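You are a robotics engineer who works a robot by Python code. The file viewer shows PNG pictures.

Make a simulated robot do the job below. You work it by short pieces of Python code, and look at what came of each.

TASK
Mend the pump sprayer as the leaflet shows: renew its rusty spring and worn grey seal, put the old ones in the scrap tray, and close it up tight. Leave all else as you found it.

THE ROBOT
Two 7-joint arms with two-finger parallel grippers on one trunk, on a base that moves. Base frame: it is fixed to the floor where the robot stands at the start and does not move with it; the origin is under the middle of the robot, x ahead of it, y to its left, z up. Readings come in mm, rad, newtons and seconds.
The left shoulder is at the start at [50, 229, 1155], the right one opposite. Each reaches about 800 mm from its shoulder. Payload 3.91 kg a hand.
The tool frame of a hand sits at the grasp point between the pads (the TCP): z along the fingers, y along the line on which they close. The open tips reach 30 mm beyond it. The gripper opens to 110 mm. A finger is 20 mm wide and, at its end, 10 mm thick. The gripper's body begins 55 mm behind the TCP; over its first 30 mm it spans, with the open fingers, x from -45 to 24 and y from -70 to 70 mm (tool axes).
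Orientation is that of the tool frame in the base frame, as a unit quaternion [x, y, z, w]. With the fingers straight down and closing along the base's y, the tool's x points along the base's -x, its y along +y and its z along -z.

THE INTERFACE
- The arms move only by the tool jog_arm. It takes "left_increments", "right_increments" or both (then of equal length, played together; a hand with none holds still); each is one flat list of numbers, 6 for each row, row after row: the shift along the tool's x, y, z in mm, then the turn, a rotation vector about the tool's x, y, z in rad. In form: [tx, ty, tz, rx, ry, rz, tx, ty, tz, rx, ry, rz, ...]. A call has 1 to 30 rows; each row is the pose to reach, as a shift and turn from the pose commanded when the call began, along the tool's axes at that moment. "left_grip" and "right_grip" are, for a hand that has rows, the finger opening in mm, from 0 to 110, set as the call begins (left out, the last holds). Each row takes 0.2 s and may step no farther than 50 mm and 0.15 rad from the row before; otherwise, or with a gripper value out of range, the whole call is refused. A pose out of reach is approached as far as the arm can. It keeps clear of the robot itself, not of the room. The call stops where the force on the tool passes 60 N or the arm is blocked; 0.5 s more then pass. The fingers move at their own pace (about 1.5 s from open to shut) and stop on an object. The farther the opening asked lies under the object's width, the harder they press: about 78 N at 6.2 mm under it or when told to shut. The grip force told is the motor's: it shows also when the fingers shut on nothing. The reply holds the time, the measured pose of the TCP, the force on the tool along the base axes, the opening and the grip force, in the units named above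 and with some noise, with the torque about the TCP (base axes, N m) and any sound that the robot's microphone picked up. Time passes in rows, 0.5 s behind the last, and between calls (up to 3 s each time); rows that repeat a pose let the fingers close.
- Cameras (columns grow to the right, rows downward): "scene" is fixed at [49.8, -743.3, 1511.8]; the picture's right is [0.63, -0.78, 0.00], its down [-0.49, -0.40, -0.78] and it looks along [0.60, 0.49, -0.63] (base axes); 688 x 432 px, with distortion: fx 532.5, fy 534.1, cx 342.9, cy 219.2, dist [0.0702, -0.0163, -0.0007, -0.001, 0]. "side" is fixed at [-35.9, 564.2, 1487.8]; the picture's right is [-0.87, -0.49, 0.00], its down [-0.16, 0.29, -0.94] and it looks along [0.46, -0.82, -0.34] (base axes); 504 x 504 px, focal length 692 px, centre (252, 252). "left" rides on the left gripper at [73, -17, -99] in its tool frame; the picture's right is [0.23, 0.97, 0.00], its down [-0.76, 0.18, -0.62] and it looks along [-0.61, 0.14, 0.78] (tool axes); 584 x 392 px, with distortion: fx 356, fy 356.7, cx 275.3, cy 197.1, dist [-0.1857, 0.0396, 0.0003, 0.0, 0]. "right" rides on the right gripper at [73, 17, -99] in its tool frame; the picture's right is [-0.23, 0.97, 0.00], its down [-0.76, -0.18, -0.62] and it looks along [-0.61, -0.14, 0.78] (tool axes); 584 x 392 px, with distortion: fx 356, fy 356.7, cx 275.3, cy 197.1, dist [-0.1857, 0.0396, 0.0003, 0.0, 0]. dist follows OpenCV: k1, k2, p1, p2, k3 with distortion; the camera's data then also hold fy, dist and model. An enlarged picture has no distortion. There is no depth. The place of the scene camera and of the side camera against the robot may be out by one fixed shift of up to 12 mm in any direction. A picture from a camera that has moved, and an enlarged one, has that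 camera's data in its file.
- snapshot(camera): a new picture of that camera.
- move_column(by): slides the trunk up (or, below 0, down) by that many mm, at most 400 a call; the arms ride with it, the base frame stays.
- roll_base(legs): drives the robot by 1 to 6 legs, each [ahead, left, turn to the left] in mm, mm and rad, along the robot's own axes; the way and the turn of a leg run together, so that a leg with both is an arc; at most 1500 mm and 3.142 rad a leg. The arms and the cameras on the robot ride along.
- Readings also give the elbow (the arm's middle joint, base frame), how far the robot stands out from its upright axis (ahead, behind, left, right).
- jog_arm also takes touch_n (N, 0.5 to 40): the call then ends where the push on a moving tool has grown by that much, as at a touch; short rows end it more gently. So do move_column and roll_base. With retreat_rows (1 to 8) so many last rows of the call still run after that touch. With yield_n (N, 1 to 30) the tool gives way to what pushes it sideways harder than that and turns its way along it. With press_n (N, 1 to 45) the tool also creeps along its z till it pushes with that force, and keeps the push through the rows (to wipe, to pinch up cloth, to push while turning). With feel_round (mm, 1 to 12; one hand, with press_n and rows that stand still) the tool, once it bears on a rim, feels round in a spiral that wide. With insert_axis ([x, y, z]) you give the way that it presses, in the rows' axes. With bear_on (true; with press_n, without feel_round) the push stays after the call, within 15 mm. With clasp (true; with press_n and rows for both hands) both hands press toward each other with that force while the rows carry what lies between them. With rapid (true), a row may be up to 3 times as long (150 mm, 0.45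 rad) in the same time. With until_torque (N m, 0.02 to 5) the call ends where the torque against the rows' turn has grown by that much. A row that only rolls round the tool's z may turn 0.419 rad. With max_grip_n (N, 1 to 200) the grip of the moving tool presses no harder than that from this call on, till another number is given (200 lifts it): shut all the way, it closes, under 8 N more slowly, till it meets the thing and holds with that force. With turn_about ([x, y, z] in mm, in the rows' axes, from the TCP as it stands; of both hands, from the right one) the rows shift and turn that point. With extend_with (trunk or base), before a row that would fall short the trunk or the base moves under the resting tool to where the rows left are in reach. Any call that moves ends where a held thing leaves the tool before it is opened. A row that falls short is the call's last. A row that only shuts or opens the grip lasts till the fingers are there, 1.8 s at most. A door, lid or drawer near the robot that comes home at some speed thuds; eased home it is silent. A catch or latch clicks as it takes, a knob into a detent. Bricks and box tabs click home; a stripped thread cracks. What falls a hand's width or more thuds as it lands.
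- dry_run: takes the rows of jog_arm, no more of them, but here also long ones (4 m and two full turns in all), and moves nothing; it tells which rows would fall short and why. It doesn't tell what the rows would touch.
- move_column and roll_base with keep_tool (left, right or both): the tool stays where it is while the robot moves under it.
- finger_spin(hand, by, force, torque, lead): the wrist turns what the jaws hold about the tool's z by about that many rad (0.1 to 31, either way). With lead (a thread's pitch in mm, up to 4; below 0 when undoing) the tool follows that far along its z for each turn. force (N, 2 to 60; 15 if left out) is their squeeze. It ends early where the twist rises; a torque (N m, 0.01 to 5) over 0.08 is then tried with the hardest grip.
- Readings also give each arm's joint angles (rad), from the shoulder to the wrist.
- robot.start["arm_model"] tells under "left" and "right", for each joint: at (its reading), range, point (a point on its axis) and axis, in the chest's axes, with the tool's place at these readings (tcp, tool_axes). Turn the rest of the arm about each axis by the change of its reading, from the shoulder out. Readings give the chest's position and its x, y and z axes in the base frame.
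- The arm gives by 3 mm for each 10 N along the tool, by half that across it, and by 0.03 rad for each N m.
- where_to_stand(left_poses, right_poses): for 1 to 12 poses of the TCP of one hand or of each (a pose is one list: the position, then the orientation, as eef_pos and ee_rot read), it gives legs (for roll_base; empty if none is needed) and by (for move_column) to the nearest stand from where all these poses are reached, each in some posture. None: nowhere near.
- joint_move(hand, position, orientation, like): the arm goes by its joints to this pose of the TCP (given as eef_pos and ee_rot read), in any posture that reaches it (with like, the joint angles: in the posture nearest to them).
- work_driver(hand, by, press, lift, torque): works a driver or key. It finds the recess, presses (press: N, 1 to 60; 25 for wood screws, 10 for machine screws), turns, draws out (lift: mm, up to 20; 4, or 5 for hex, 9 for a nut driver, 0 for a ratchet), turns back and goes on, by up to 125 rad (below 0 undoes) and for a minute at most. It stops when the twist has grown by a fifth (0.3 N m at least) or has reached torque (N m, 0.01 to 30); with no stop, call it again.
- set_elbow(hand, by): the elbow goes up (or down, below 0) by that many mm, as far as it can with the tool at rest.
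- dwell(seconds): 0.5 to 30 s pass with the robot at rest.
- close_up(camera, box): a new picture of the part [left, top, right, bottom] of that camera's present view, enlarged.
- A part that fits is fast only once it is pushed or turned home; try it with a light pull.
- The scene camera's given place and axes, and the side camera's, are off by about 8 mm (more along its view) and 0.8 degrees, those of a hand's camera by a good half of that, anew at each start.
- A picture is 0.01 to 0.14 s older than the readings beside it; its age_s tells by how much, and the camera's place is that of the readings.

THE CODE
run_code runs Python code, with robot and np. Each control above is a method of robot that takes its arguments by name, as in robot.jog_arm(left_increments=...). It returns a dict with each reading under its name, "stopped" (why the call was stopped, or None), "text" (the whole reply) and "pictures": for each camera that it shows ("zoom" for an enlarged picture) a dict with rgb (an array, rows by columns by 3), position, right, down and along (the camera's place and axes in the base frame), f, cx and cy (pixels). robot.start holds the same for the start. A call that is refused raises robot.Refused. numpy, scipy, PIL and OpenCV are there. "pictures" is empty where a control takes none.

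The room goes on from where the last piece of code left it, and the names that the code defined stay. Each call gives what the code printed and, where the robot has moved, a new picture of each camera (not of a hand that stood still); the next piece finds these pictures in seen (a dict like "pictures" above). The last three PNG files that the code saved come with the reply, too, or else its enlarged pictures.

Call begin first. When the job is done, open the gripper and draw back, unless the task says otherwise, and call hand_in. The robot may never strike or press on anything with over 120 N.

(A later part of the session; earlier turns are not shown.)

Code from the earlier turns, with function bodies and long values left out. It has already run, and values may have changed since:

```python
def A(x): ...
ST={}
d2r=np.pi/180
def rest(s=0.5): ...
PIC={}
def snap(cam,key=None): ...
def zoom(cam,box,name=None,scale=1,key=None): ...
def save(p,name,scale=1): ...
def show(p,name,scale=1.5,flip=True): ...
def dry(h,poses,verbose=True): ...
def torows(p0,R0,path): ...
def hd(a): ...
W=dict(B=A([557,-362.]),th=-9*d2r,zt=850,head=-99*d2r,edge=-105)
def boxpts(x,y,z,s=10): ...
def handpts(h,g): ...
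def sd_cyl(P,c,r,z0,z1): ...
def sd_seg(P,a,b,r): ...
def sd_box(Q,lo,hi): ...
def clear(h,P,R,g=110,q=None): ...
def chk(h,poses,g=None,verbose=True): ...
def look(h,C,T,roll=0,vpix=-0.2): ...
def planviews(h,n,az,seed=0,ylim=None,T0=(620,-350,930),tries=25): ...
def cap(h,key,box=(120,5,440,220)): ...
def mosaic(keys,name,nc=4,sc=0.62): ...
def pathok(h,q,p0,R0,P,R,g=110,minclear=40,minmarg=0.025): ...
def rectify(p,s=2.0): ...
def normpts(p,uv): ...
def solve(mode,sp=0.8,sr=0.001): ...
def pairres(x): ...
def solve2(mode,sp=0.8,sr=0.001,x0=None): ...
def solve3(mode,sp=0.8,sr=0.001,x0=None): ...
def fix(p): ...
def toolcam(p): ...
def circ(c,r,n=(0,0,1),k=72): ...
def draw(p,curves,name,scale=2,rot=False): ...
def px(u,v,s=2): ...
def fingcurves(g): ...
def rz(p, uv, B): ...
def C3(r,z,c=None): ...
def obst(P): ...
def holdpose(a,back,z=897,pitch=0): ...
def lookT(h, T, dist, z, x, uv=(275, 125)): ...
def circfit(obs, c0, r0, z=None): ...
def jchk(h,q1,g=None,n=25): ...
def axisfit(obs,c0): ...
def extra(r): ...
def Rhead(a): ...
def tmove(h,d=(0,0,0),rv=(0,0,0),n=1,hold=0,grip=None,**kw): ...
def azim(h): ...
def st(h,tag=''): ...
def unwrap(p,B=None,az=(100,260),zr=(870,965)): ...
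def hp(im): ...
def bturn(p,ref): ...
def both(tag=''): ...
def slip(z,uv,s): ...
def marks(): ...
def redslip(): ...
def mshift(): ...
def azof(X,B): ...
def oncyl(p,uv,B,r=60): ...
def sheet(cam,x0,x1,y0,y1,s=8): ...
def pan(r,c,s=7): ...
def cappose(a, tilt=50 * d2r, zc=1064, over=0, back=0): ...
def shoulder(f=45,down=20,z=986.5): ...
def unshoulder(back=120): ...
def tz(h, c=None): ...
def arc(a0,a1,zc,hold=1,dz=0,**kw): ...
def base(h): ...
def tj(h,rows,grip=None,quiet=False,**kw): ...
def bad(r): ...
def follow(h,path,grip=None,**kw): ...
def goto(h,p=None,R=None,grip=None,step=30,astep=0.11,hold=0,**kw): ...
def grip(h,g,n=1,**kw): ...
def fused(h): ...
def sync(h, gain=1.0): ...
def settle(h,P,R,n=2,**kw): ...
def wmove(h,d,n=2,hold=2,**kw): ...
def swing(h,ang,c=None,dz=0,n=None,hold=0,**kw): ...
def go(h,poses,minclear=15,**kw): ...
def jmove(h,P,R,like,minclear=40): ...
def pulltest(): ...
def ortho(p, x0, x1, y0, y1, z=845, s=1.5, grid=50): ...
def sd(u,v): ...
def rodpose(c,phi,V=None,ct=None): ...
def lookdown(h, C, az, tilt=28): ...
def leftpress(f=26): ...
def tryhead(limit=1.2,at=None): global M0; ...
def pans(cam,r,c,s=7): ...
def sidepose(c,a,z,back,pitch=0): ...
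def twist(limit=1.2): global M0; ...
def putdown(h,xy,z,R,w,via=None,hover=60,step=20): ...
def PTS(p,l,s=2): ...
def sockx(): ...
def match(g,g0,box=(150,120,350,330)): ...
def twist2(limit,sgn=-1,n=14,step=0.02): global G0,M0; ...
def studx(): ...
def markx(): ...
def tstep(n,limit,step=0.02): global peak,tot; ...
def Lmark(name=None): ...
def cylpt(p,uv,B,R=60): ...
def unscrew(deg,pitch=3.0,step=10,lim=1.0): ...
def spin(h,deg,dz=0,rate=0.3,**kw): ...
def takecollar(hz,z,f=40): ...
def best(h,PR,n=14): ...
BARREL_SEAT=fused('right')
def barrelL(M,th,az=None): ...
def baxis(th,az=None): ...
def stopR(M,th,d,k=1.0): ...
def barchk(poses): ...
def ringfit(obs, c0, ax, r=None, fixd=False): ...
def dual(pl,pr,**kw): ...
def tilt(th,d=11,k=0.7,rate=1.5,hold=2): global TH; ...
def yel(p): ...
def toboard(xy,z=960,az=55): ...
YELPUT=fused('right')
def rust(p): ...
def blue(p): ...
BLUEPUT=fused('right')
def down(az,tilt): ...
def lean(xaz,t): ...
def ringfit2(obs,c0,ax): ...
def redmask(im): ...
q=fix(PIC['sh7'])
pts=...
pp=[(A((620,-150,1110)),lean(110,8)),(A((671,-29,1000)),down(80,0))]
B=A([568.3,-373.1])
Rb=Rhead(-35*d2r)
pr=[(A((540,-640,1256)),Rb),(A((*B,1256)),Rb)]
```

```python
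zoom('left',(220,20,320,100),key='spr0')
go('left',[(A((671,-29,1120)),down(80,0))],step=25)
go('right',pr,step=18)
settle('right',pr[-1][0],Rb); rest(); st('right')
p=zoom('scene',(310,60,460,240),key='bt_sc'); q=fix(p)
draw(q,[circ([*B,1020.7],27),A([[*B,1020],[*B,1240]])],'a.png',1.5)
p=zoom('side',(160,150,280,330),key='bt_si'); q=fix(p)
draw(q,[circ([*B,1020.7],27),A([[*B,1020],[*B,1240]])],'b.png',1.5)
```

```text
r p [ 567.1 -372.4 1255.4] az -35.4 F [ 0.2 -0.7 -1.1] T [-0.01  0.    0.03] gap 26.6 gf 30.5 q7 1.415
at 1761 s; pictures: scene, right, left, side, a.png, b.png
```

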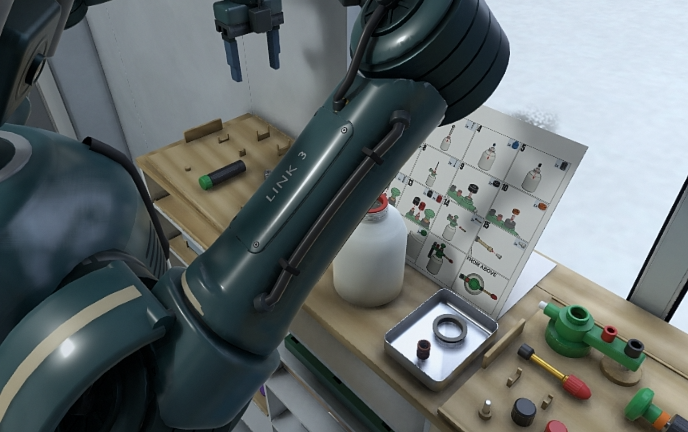

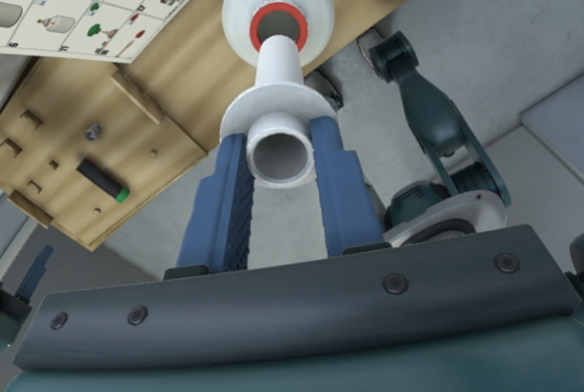

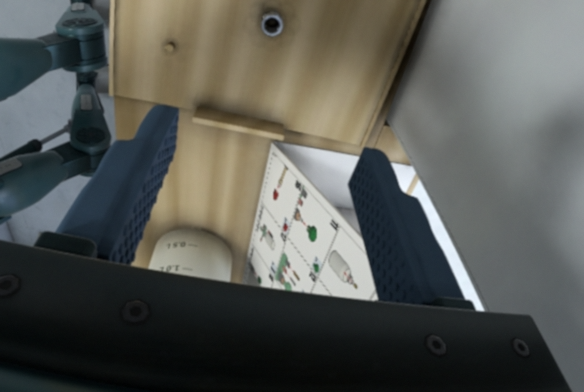

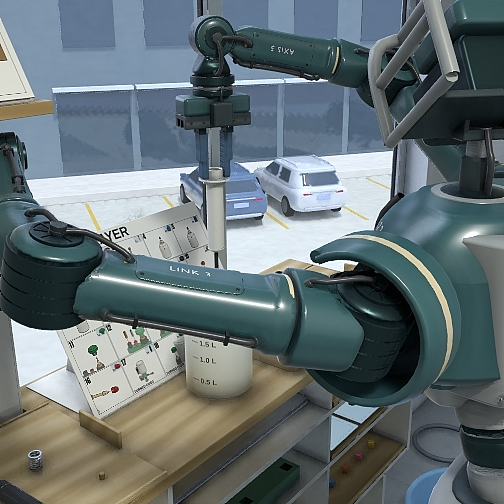

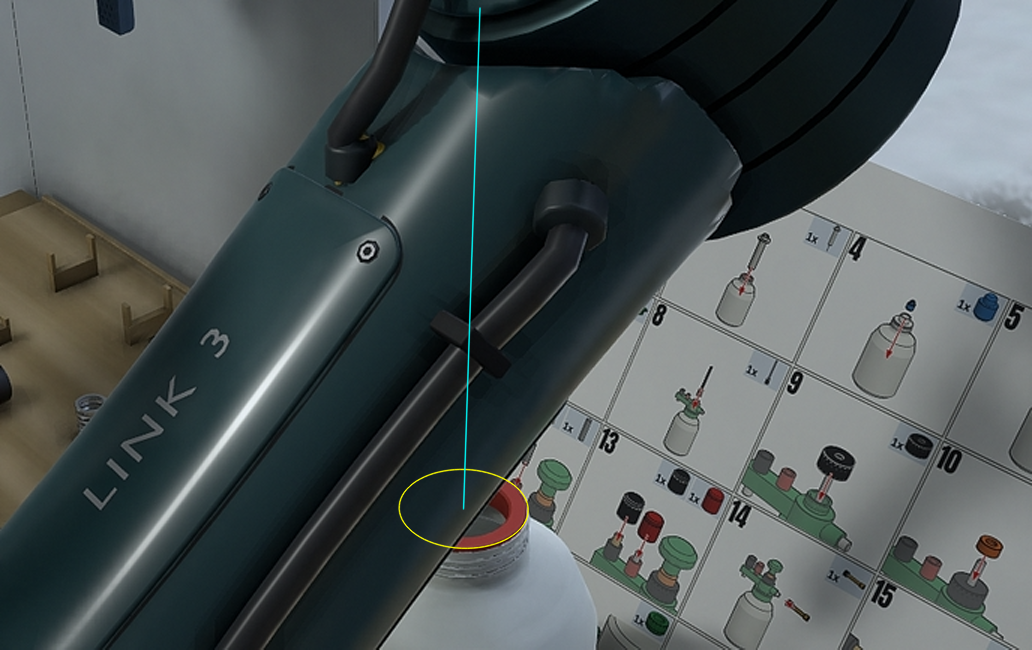

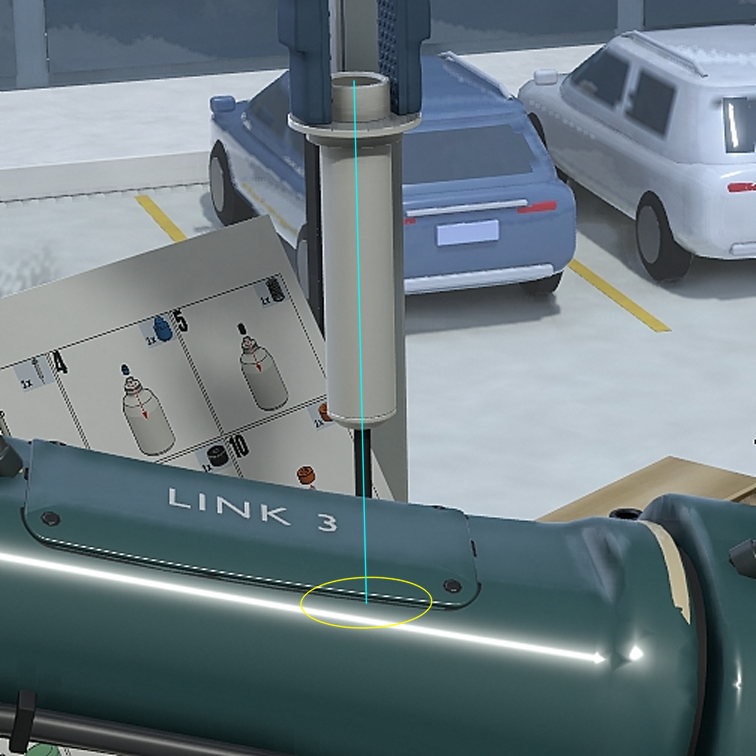

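```python
pl=[(A((640,-140,1080)),lean(72,45))]
chk('left',pl); 
if dry('left',pl):
    go('left',pl,step=25); rest()
    p=snap('left','bt_l'); q=fix(p)
    draw(q,[circ([*B,1020.7],27),A([[*B,1020],[*B,1240]])],'a.png',2,rot=True)
```

```text
chk [ 640. -140. 1080.] clear 116 fing/leaf ikerr 0 [ 1.6   0.91 -1.5   1.38  2.32 -1.43 -1.29]
dry: every row is in reach
at 1763 s; pictures: scene, left, side, a.png
```

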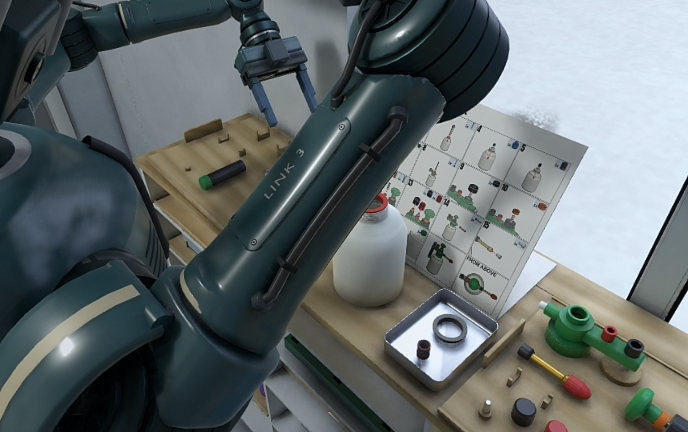

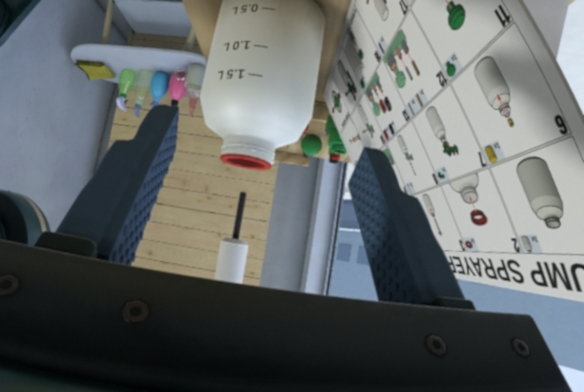

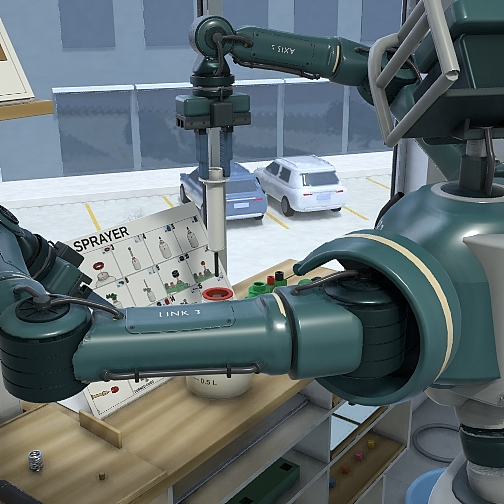

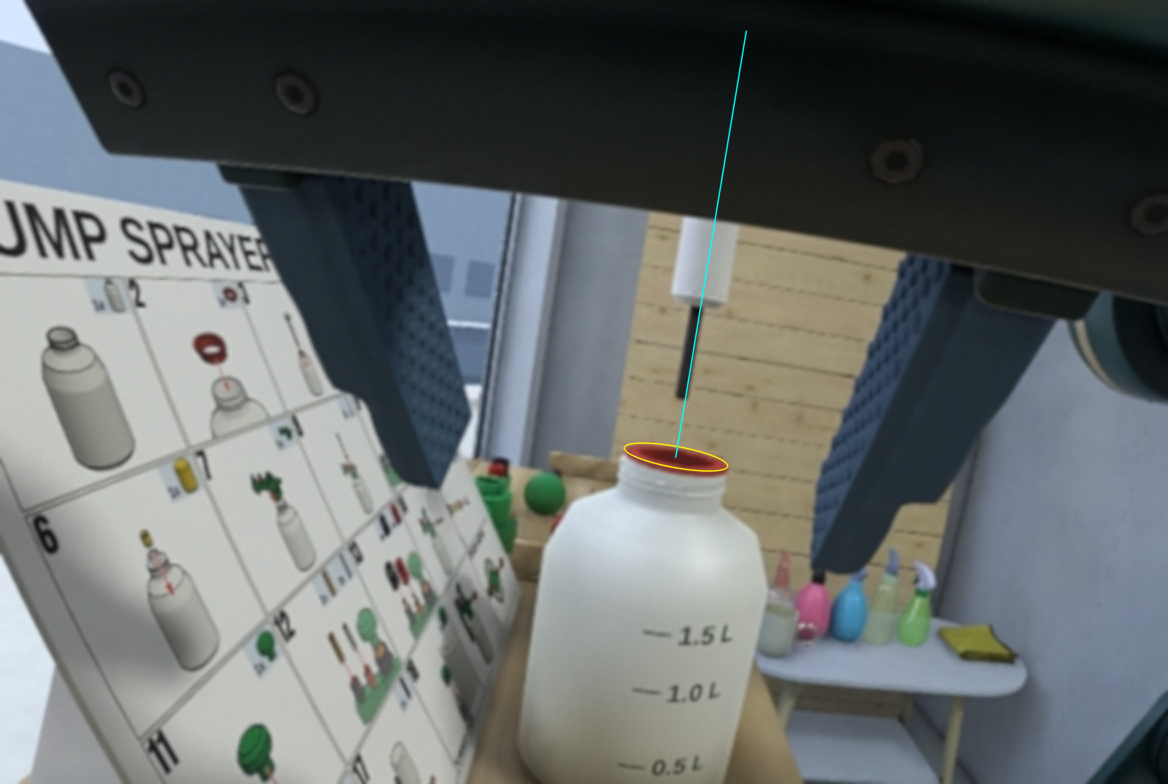

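```python
r=goto('right',A((*B,1188)),Rb,step=5,touch_n=3); rest(); st('right')
sync('right'); goto('right',A((*B,1188)),Rb,hold=1); rest(); st('right')
p=zoom('left',(200,120,300,220),key='bt_l2'); show(p,'a.png',1.5)
zoom('side',(190,255,250,315),'b.png',1.5)
zoom('right',(200,10,360,140),'c.png',1.5)
```

```text
r p [ 569.  -373.7 1188.3] az -35.4 F [-0.4  0.3 -0.6] T [-0.01  0.   -0.01] gap 26.6 gf 31.2 q7 1.484
 r p [ 567.  -374.3 1188.4] az -34.8 F [ 0.2 -0.7 -1. ] T [ 0.02  0.01 -0.01] gap 26.6 gf 30.9 q7 1.477
at 1769 s; pictures: scene, right, side, a.png, b.png, c.png
```

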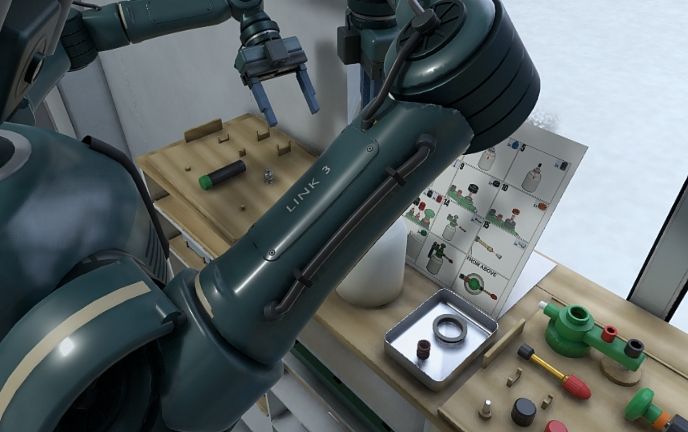

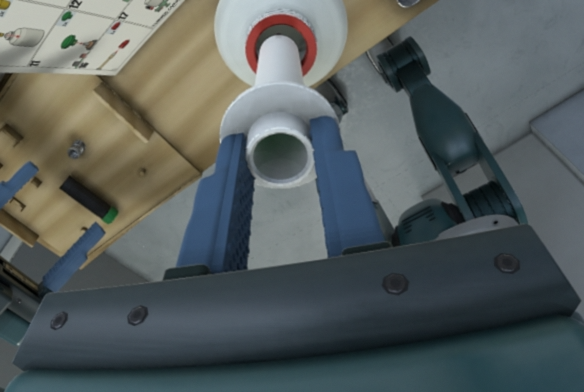

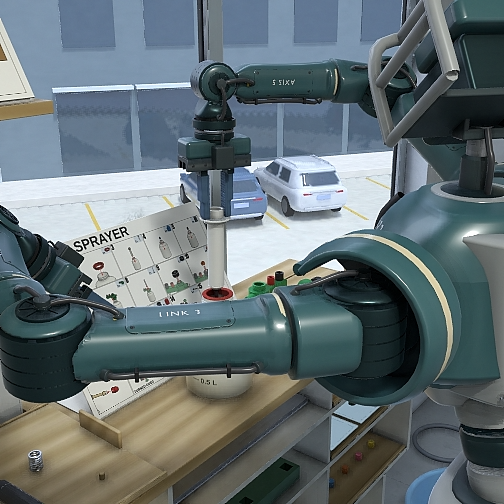

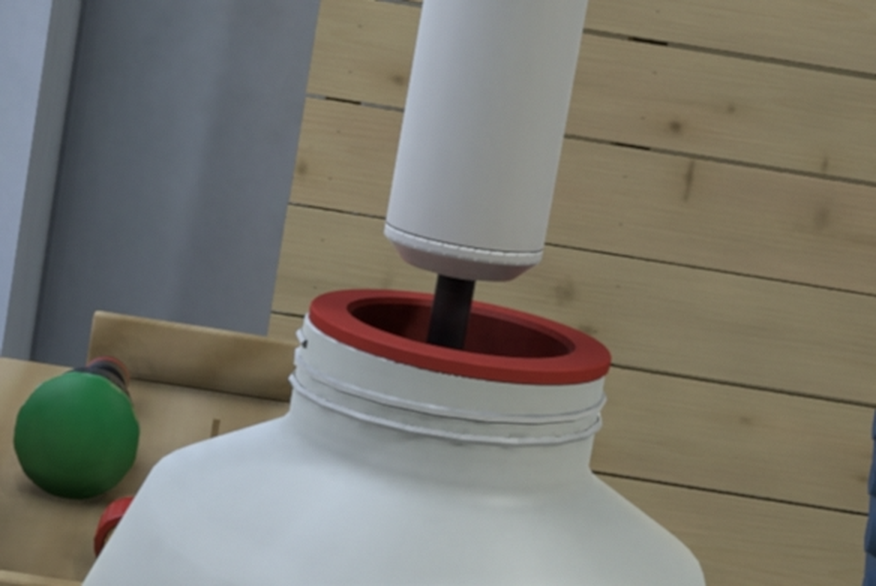

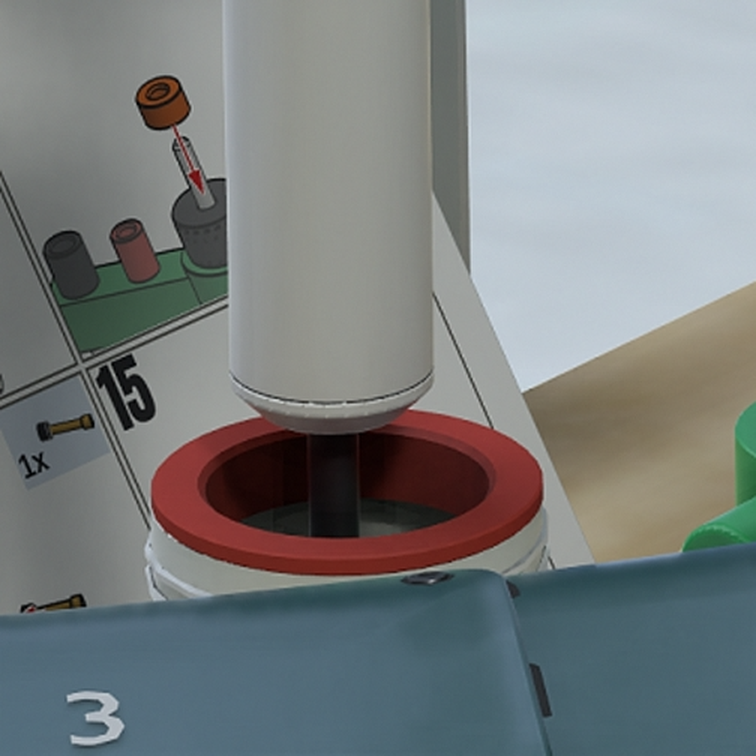

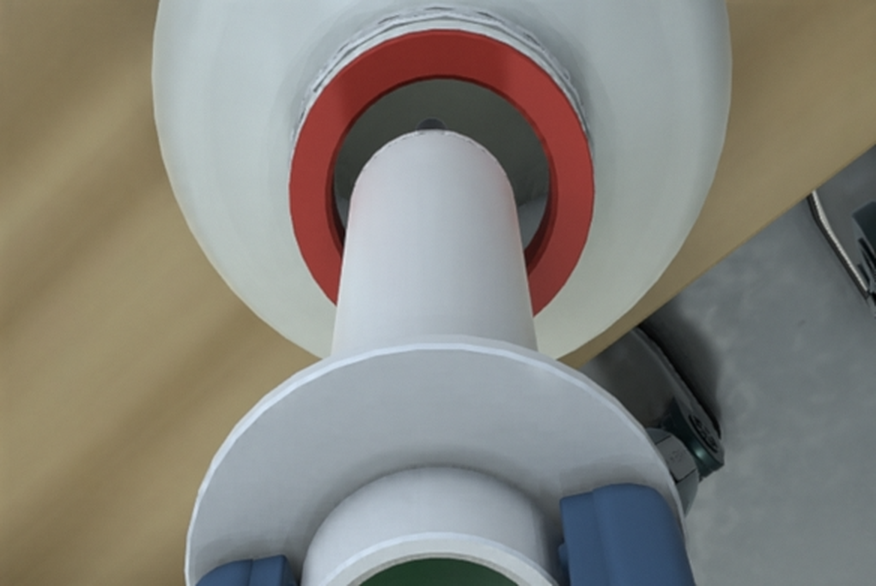

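```python
r=goto('right',A((*B,1072)),Rb,step=5,touch_n=3); rest(); st('right')
if not r['stopped']:
    sync('right'); goto('right',A((*B,1072)),Rb,hold=1); rest(); st('right')
print(fused('right')[0])
p=zoom('left',(210,130,290,200),key='bt_l3'); show(p,'a.png',1.5)
zoom('side',(195,262,240,307),'b.png',1.5)
zoom('right',(200,40,360,170),'c.png',1.5,key='bt_r3')
```

```text
r p [ 568.2 -371.8 1072. ] az -34.7 F [ 0.  -0.2  0.2] T [0.01 0.01 0.02] gap 26.6 gf 30.7 q7 1.559
 r p [ 568.3 -371.4 1072. ] az -34.8 F [ 0.   0.9 -0.1] T [ 0.    0.01 -0.01] gap 26.6 gf 30.5 q7 1.56
[ 568.54 -372.35 1072.17]
at 1776 s; pictures: scene, right, side, a.png, b.png, c.png
```

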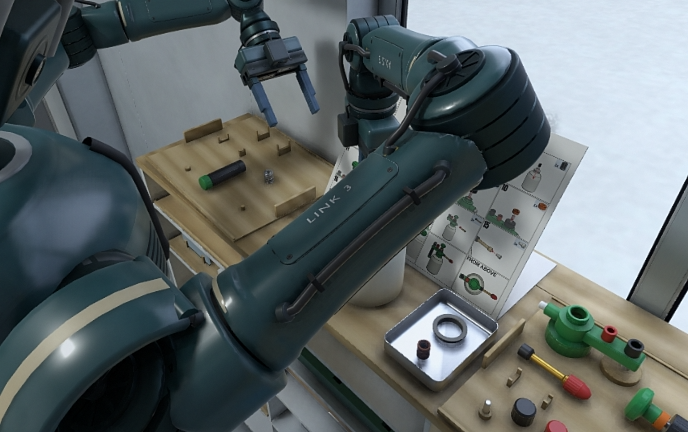

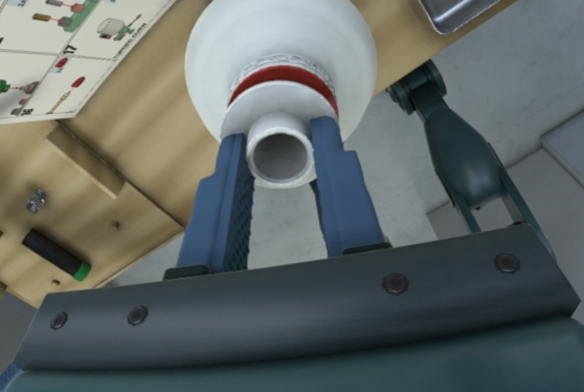

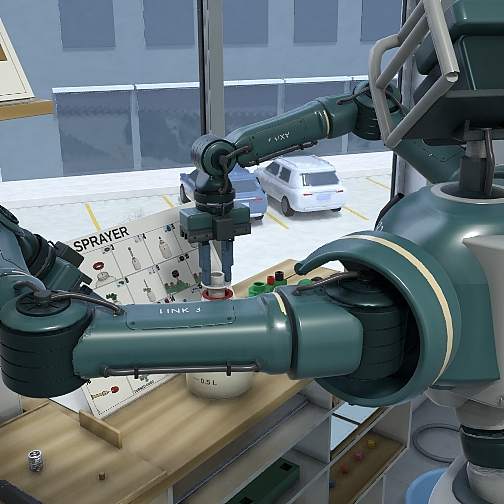

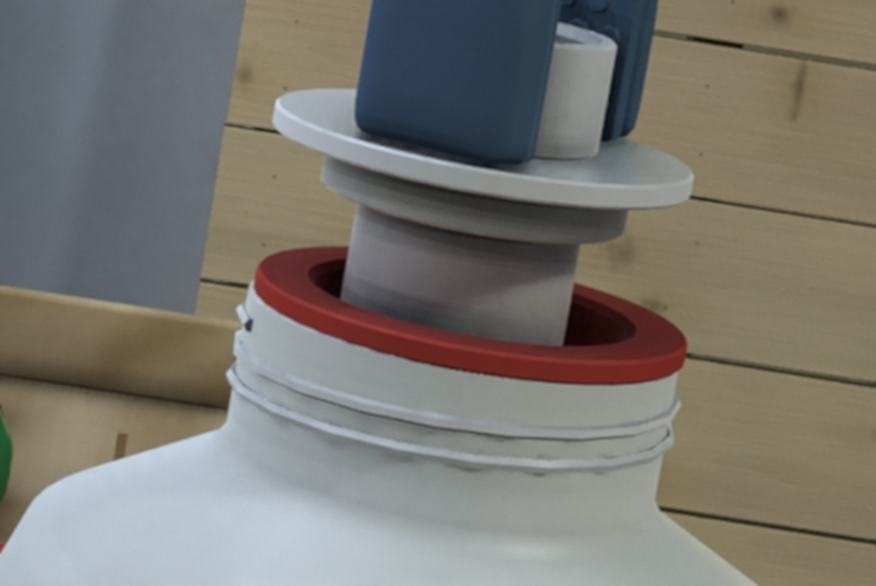

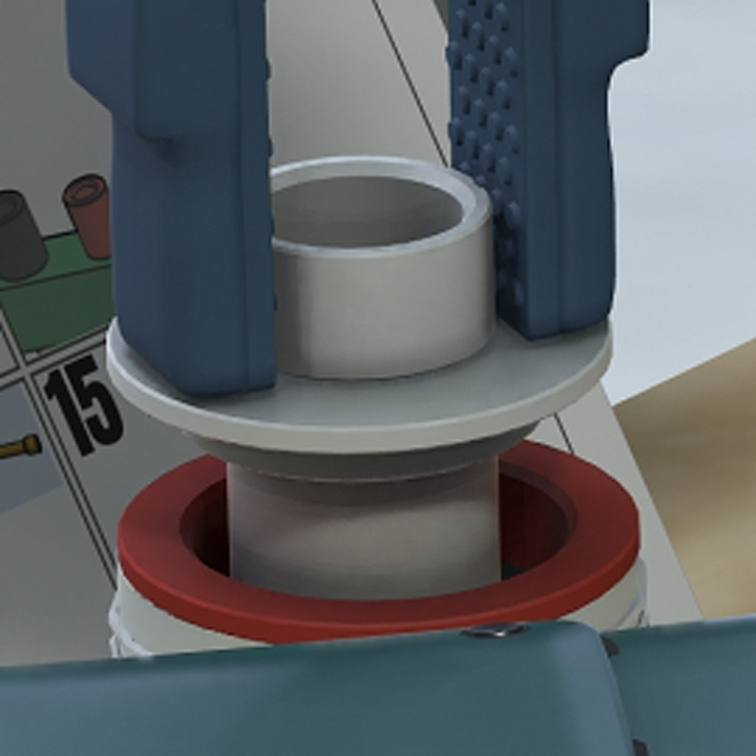

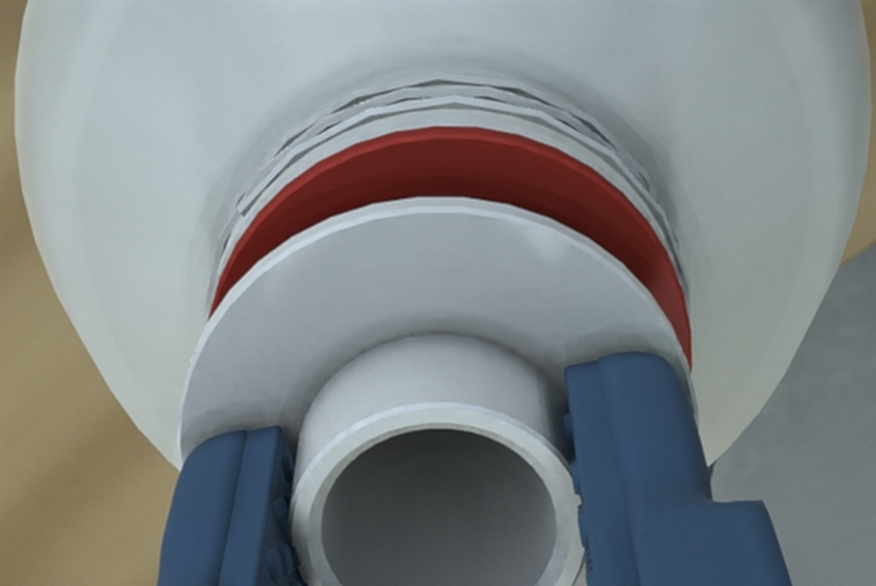

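```python
wmove('right',(-1.8,0.2,-8),n=4,hold=2); rest()
p=zoom('left',(210,130,290,200),key='bt_l4'); show(p,'a.png',1.5)
zoom('side',(195,262,240,307),'b.png',1.5)
print(fused('right')[0],ST['right_force'])
```

```text
[ 566.14 -372.73 1062.93] [-0.1, 0.3, 0.0]
at 1778 s; pictures: scene, right, side, a.png, b.png
```

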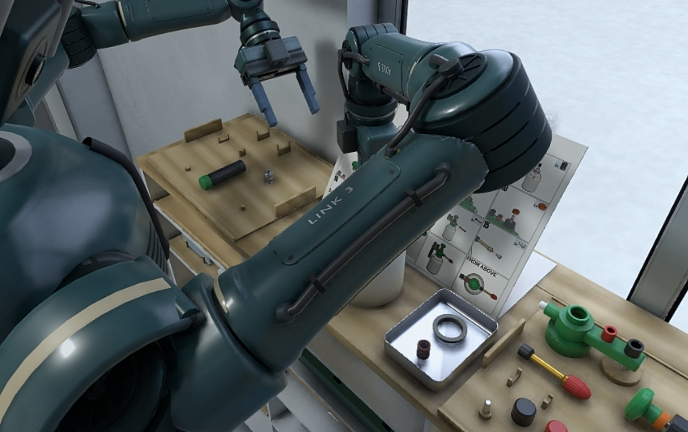

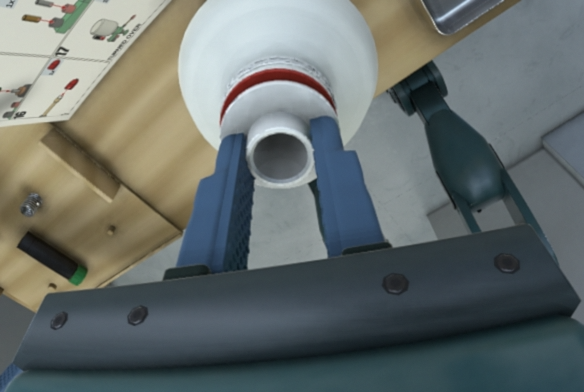

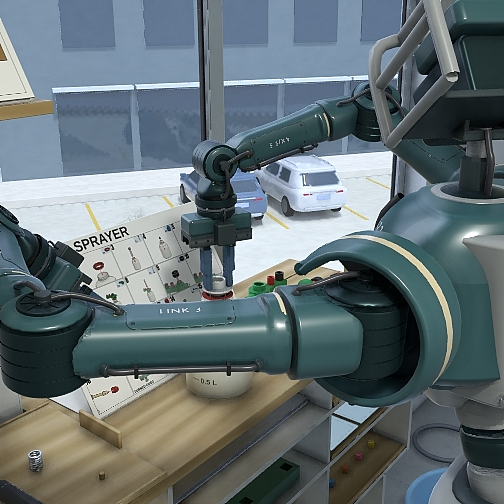

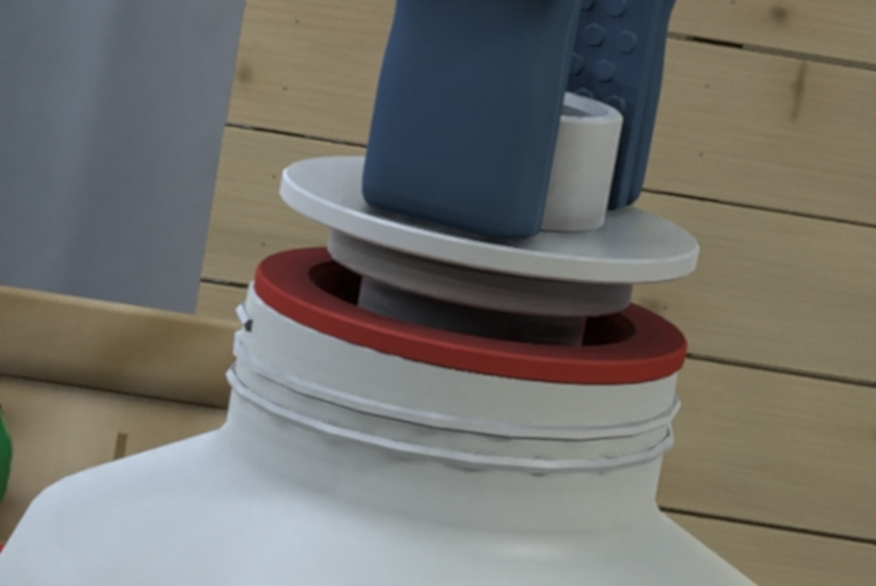

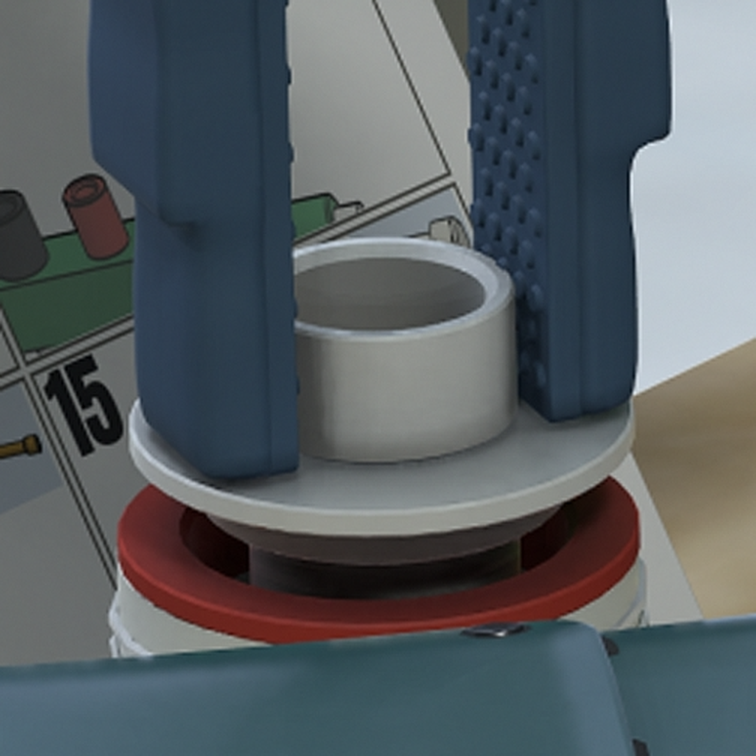

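```python
wmove('right',(0.2,0.7,-1),n=1,hold=2)
for i in range(12):
    wmove('right',(0,0,-1),n=1,hold=3)
    print(i,fused('right')[0],ST['right_force'],ST['right_wrist_torque'])
    if ST['right_force'][2]>3: break
p=zoom('left',(210,130,290,200),key='bt_l5'); show(p,'a.png',1.5)
zoom('side',(195,262,240,307),'b.png',1.5)
```

```text
0 [ 565.22 -371.12 1061.82] [0.1, 0.3, 0.2] [0.0, 0.02, -0.03]
1 [ 566.29 -371.53 1060.76] [-0.6, 0.5, 0.0] [-0.02, 0.04, -0.01]
2 [ 564.92 -370.97 1058.55] [0.0, 0.0, -0.3] [0.01, -0.02, 0.01]
3 [ 564.92 -370.97 1058.5 ] [-0.2, -0.5, -1.1] [0.02, 0.0, -0.03]
4 [ 564.92 -371.41 1058.83] [-0.2, -0.6, -1.1] [0.02, 0.01, 0.04]
5 [ 566.23 -371.08 1056.49] [0.4, -0.8, -0.7] [0.0, -0.01, 0.01]
6 [ 566.   -370.02 1055.38] [0.7, -0.3, -1.0] [0.0, 0.0, 0.0]
7 [ 566.02 -372.14 1054.89] [0.4, -0.5, -0.2] [0.02, -0.03, -0.03]
8 [ 566.12 -372.07 1054.5 ] [1.3, -0.6, 1.7] [0.05, 0.02, 0.0]
9 [ 566.19 -371.76 1053.85] [-0.2, -0.6, 2.5] [0.06, 0.02, -0.02]
10 [ 566.23 -371.74 1053.76] [0.1, -1.1, 4.5] [0.08, 0.05, 0.0]
at 1788 s; pictures: scene, right, side, a.png, b.png
```

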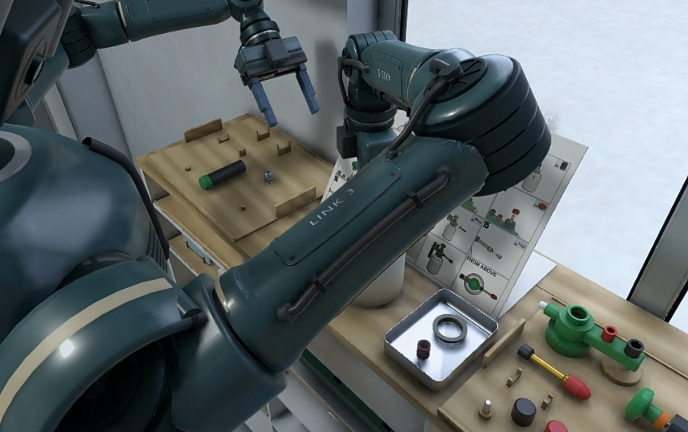

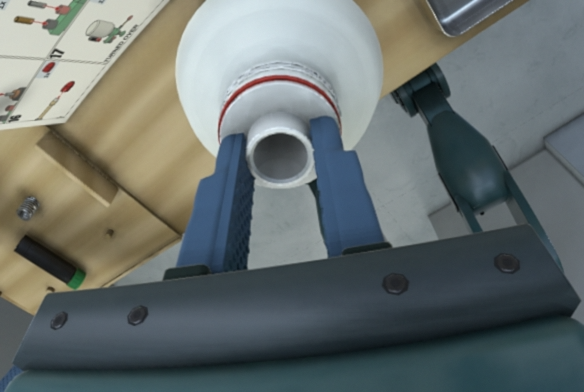

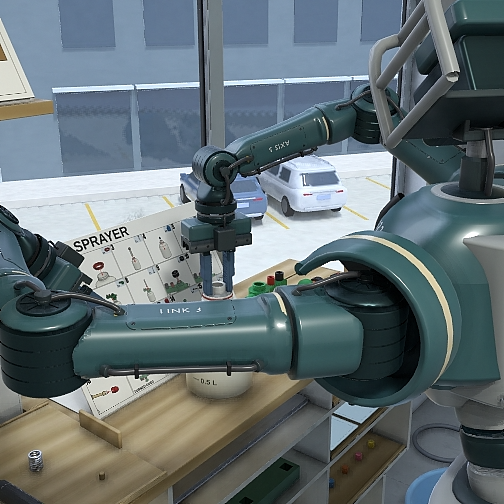

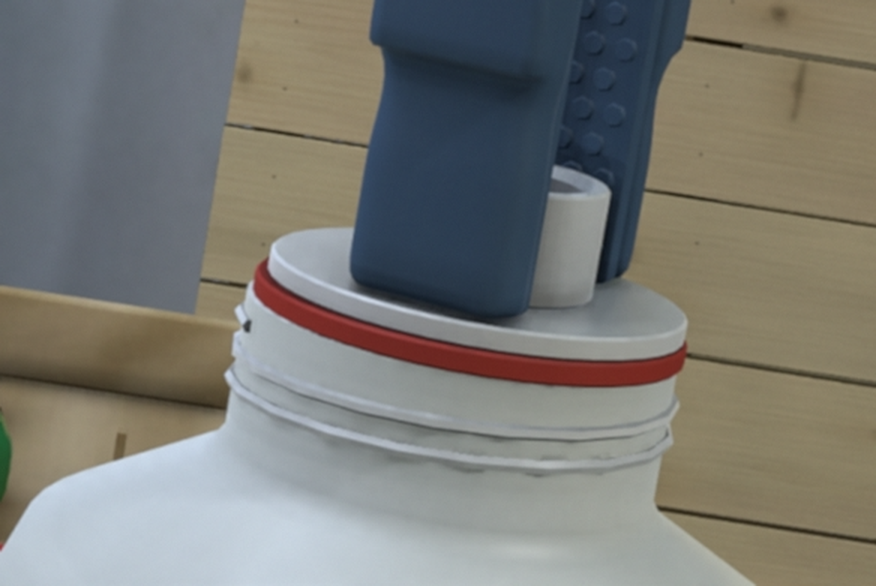

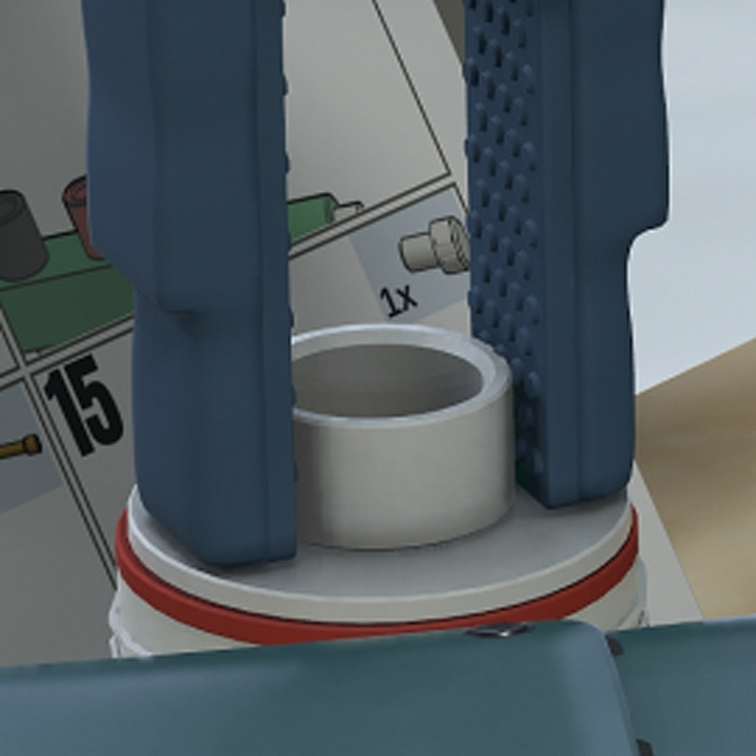

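```python
wmove('right',(0,0,2),n=1,hold=2)
grip('right',32,n=5,max_grip_n=6); grip('right',44,n=3)
wmove('right',(0,0,40),n=5,hold=2); rest(); st('right')
p=zoom('right',(200,10,360,140),'a.png',2,key='mouth1')
p=zoom('left',(210,130,290,200),key='bt_l6'); show(p,'b.png',1.5)
print(BLUEPUT,YELPUT)
save(PIC['bput'],'c.png',1)
```

```text
r p [ 566.  -369.9 1094.3] az -34.8 F [-0.1 -0.2 -0.6] T [ 0.    0.03 -0.02] gap 43.9 gf 0.0 q7 1.555
(array([ 472.43, -845.56,  891.55]), array([[ 0.57,  0.82, -0.  ],
       [ 0.82, -0.57,  0.01],
       [ 0.  , -0.01, -1.  ]])) (array([ 479.63, -803.27,  891.95]), array([[ 0.57,  0.82,  0.  ],
       [ 0.82, -0.57,  0.  ],
       [ 0.  , -0.  , -1.  ]]))
at 1794 s; pictures: scene, right, side, a.png, b.png, c.png
```

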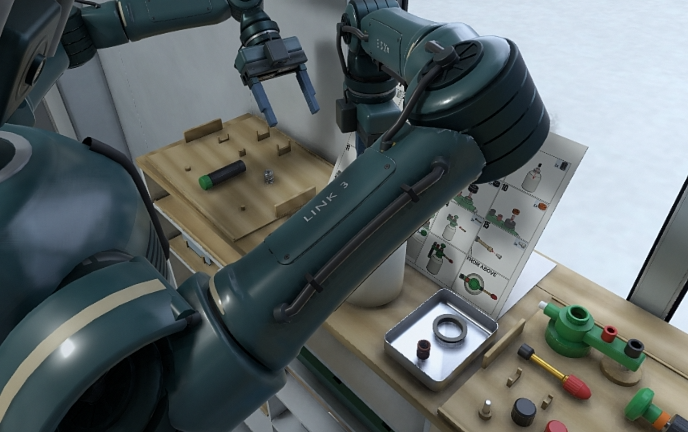

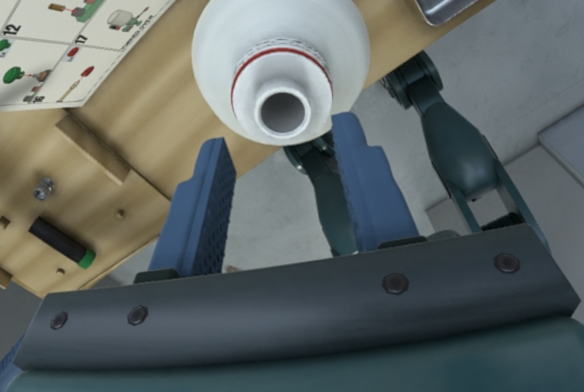

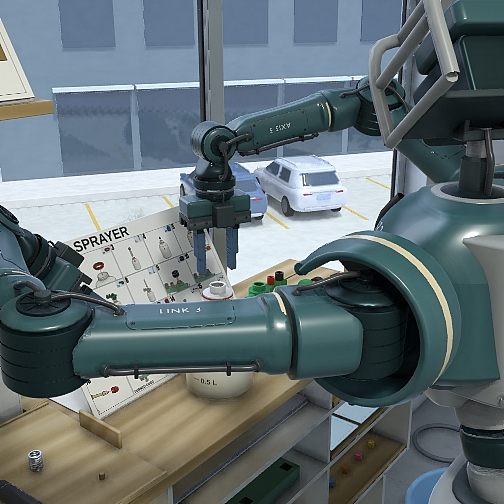

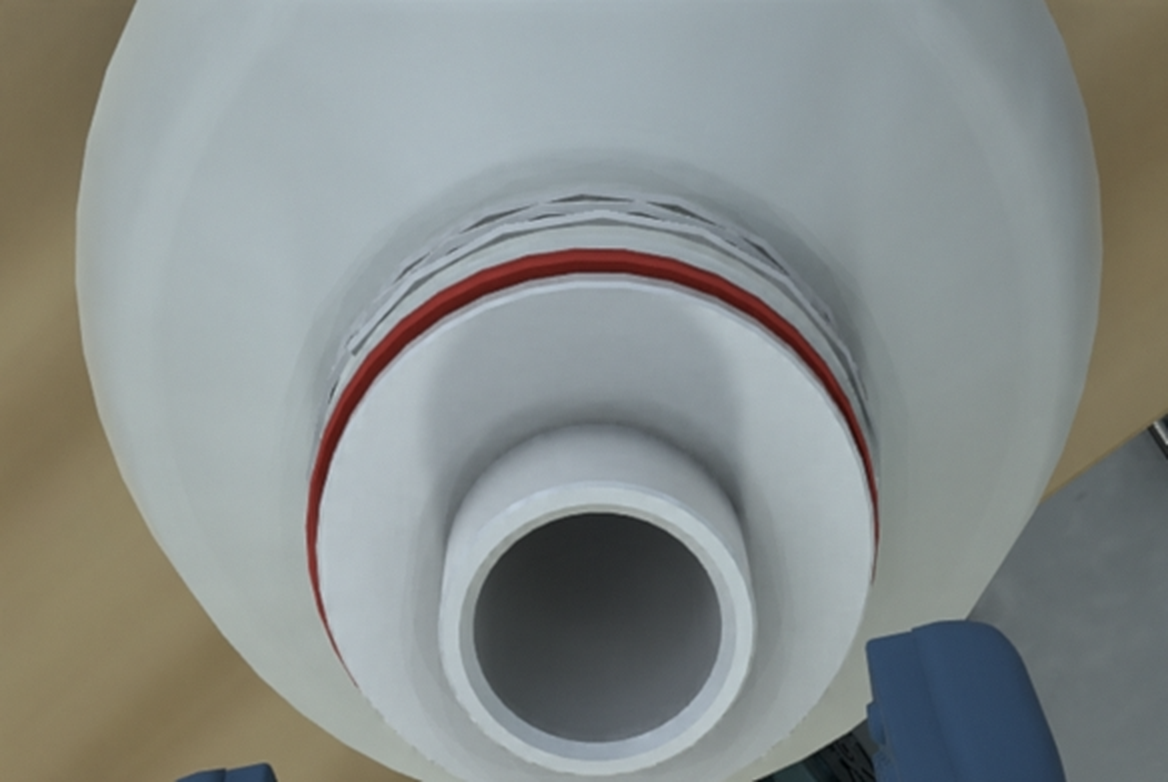

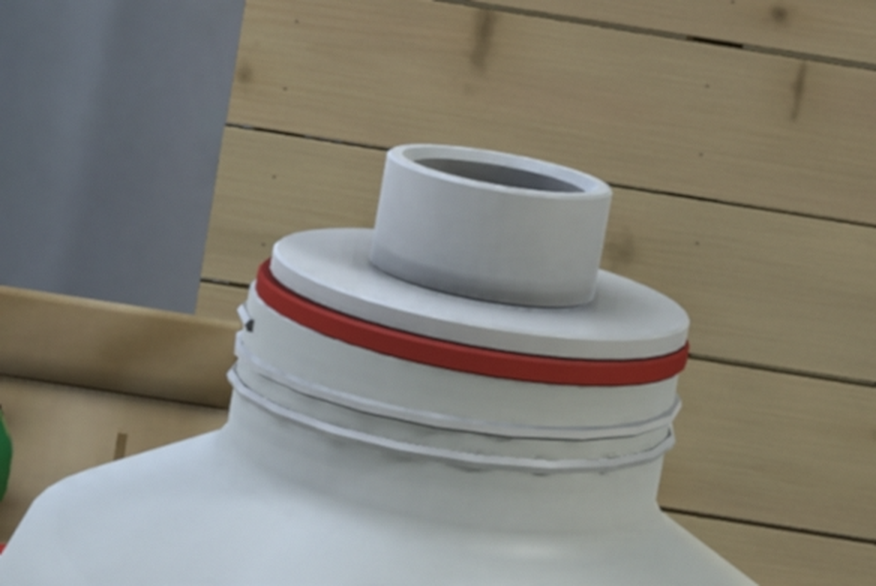

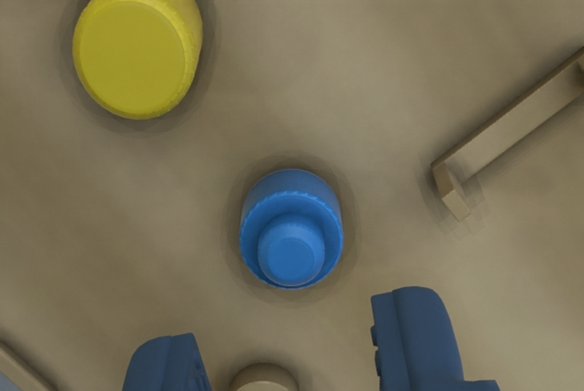

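```python
q=fix(PIC['mouth1'])
print(circfit([(q,px(*t)) for t in [(442,632),(470,545),(530,497),(598,485),(670,502),(730,555),(755,630),(730,715),(670,762),(597,777),(520,758),(462,705)]],[*B,1037.7],14,z=1037.3))
print(circfit([(q,px(*t)) for t in [(474,628),(510,546),(598,512),(687,548),(721,628),(685,711),(597,743),(510,710)]],[*B,1037.7],11,z=1036.7))
W['neckz']=1038
Rv=Rhead(55*d2r)
pr=[(A((560,-420,1110)),Rhead(-30*d2r)),(A((520,-680,1050)),Rhead(20*d2r)),(A((472.4,-845.6,935)),Rv)]
chk('right',pr)
go('right',pr,step=25,grip=30)
settle('right',pr[-1][0],Rv); rest(); st('right')
p=zoom('right',(180,30,380,164),key='b1'); q=fix(p)
draw(q,[circ([472.4,-845.6,845+16],10.3),circ([472.4,-845.6,845+24],6.2)],'a.png')
```

```text
(array([ 565.76, -372.04,   13.98]), array([-0.13,  0.14,  0.26,  0.02, -0.12, -0.26, -0.07,  0.28,  0.13, -0.06, -0.11, -0.08]))
(array([ 565.99, -372.25,   11.04]), array([-0.05,  0.08,  0.05, -0.08, -0.08,  0.15, -0.03, -0.04]))
  chk [ 560. -420. 1110.] clear 31 fing/neck ikerr 0 [ 2.14  0.37 -1.96  1.55 -1.04  1.44  1.41]
  chk [ 520. -680. 1050.] clear 38 fing/neck ikerr 0 [ 2.08  1.03 -2.06  1.68 -1.32  1.5   0.08]
  chk [ 472. -846.  935.] clear 57 fing/table ikerr 0 [ 1.88  1.27 -2.15  1.42 -1.43  1.31 -1.01]
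 r p [ 471.3 -846.2  934.6] az 55.2 F [-0.4 -0.5 -0.4] T [ 0.02  0.   -0.01] gap 30.3 gf 0.2 q7 -1.011
at 1803 s; pictures: scene, right, side, a.png
```

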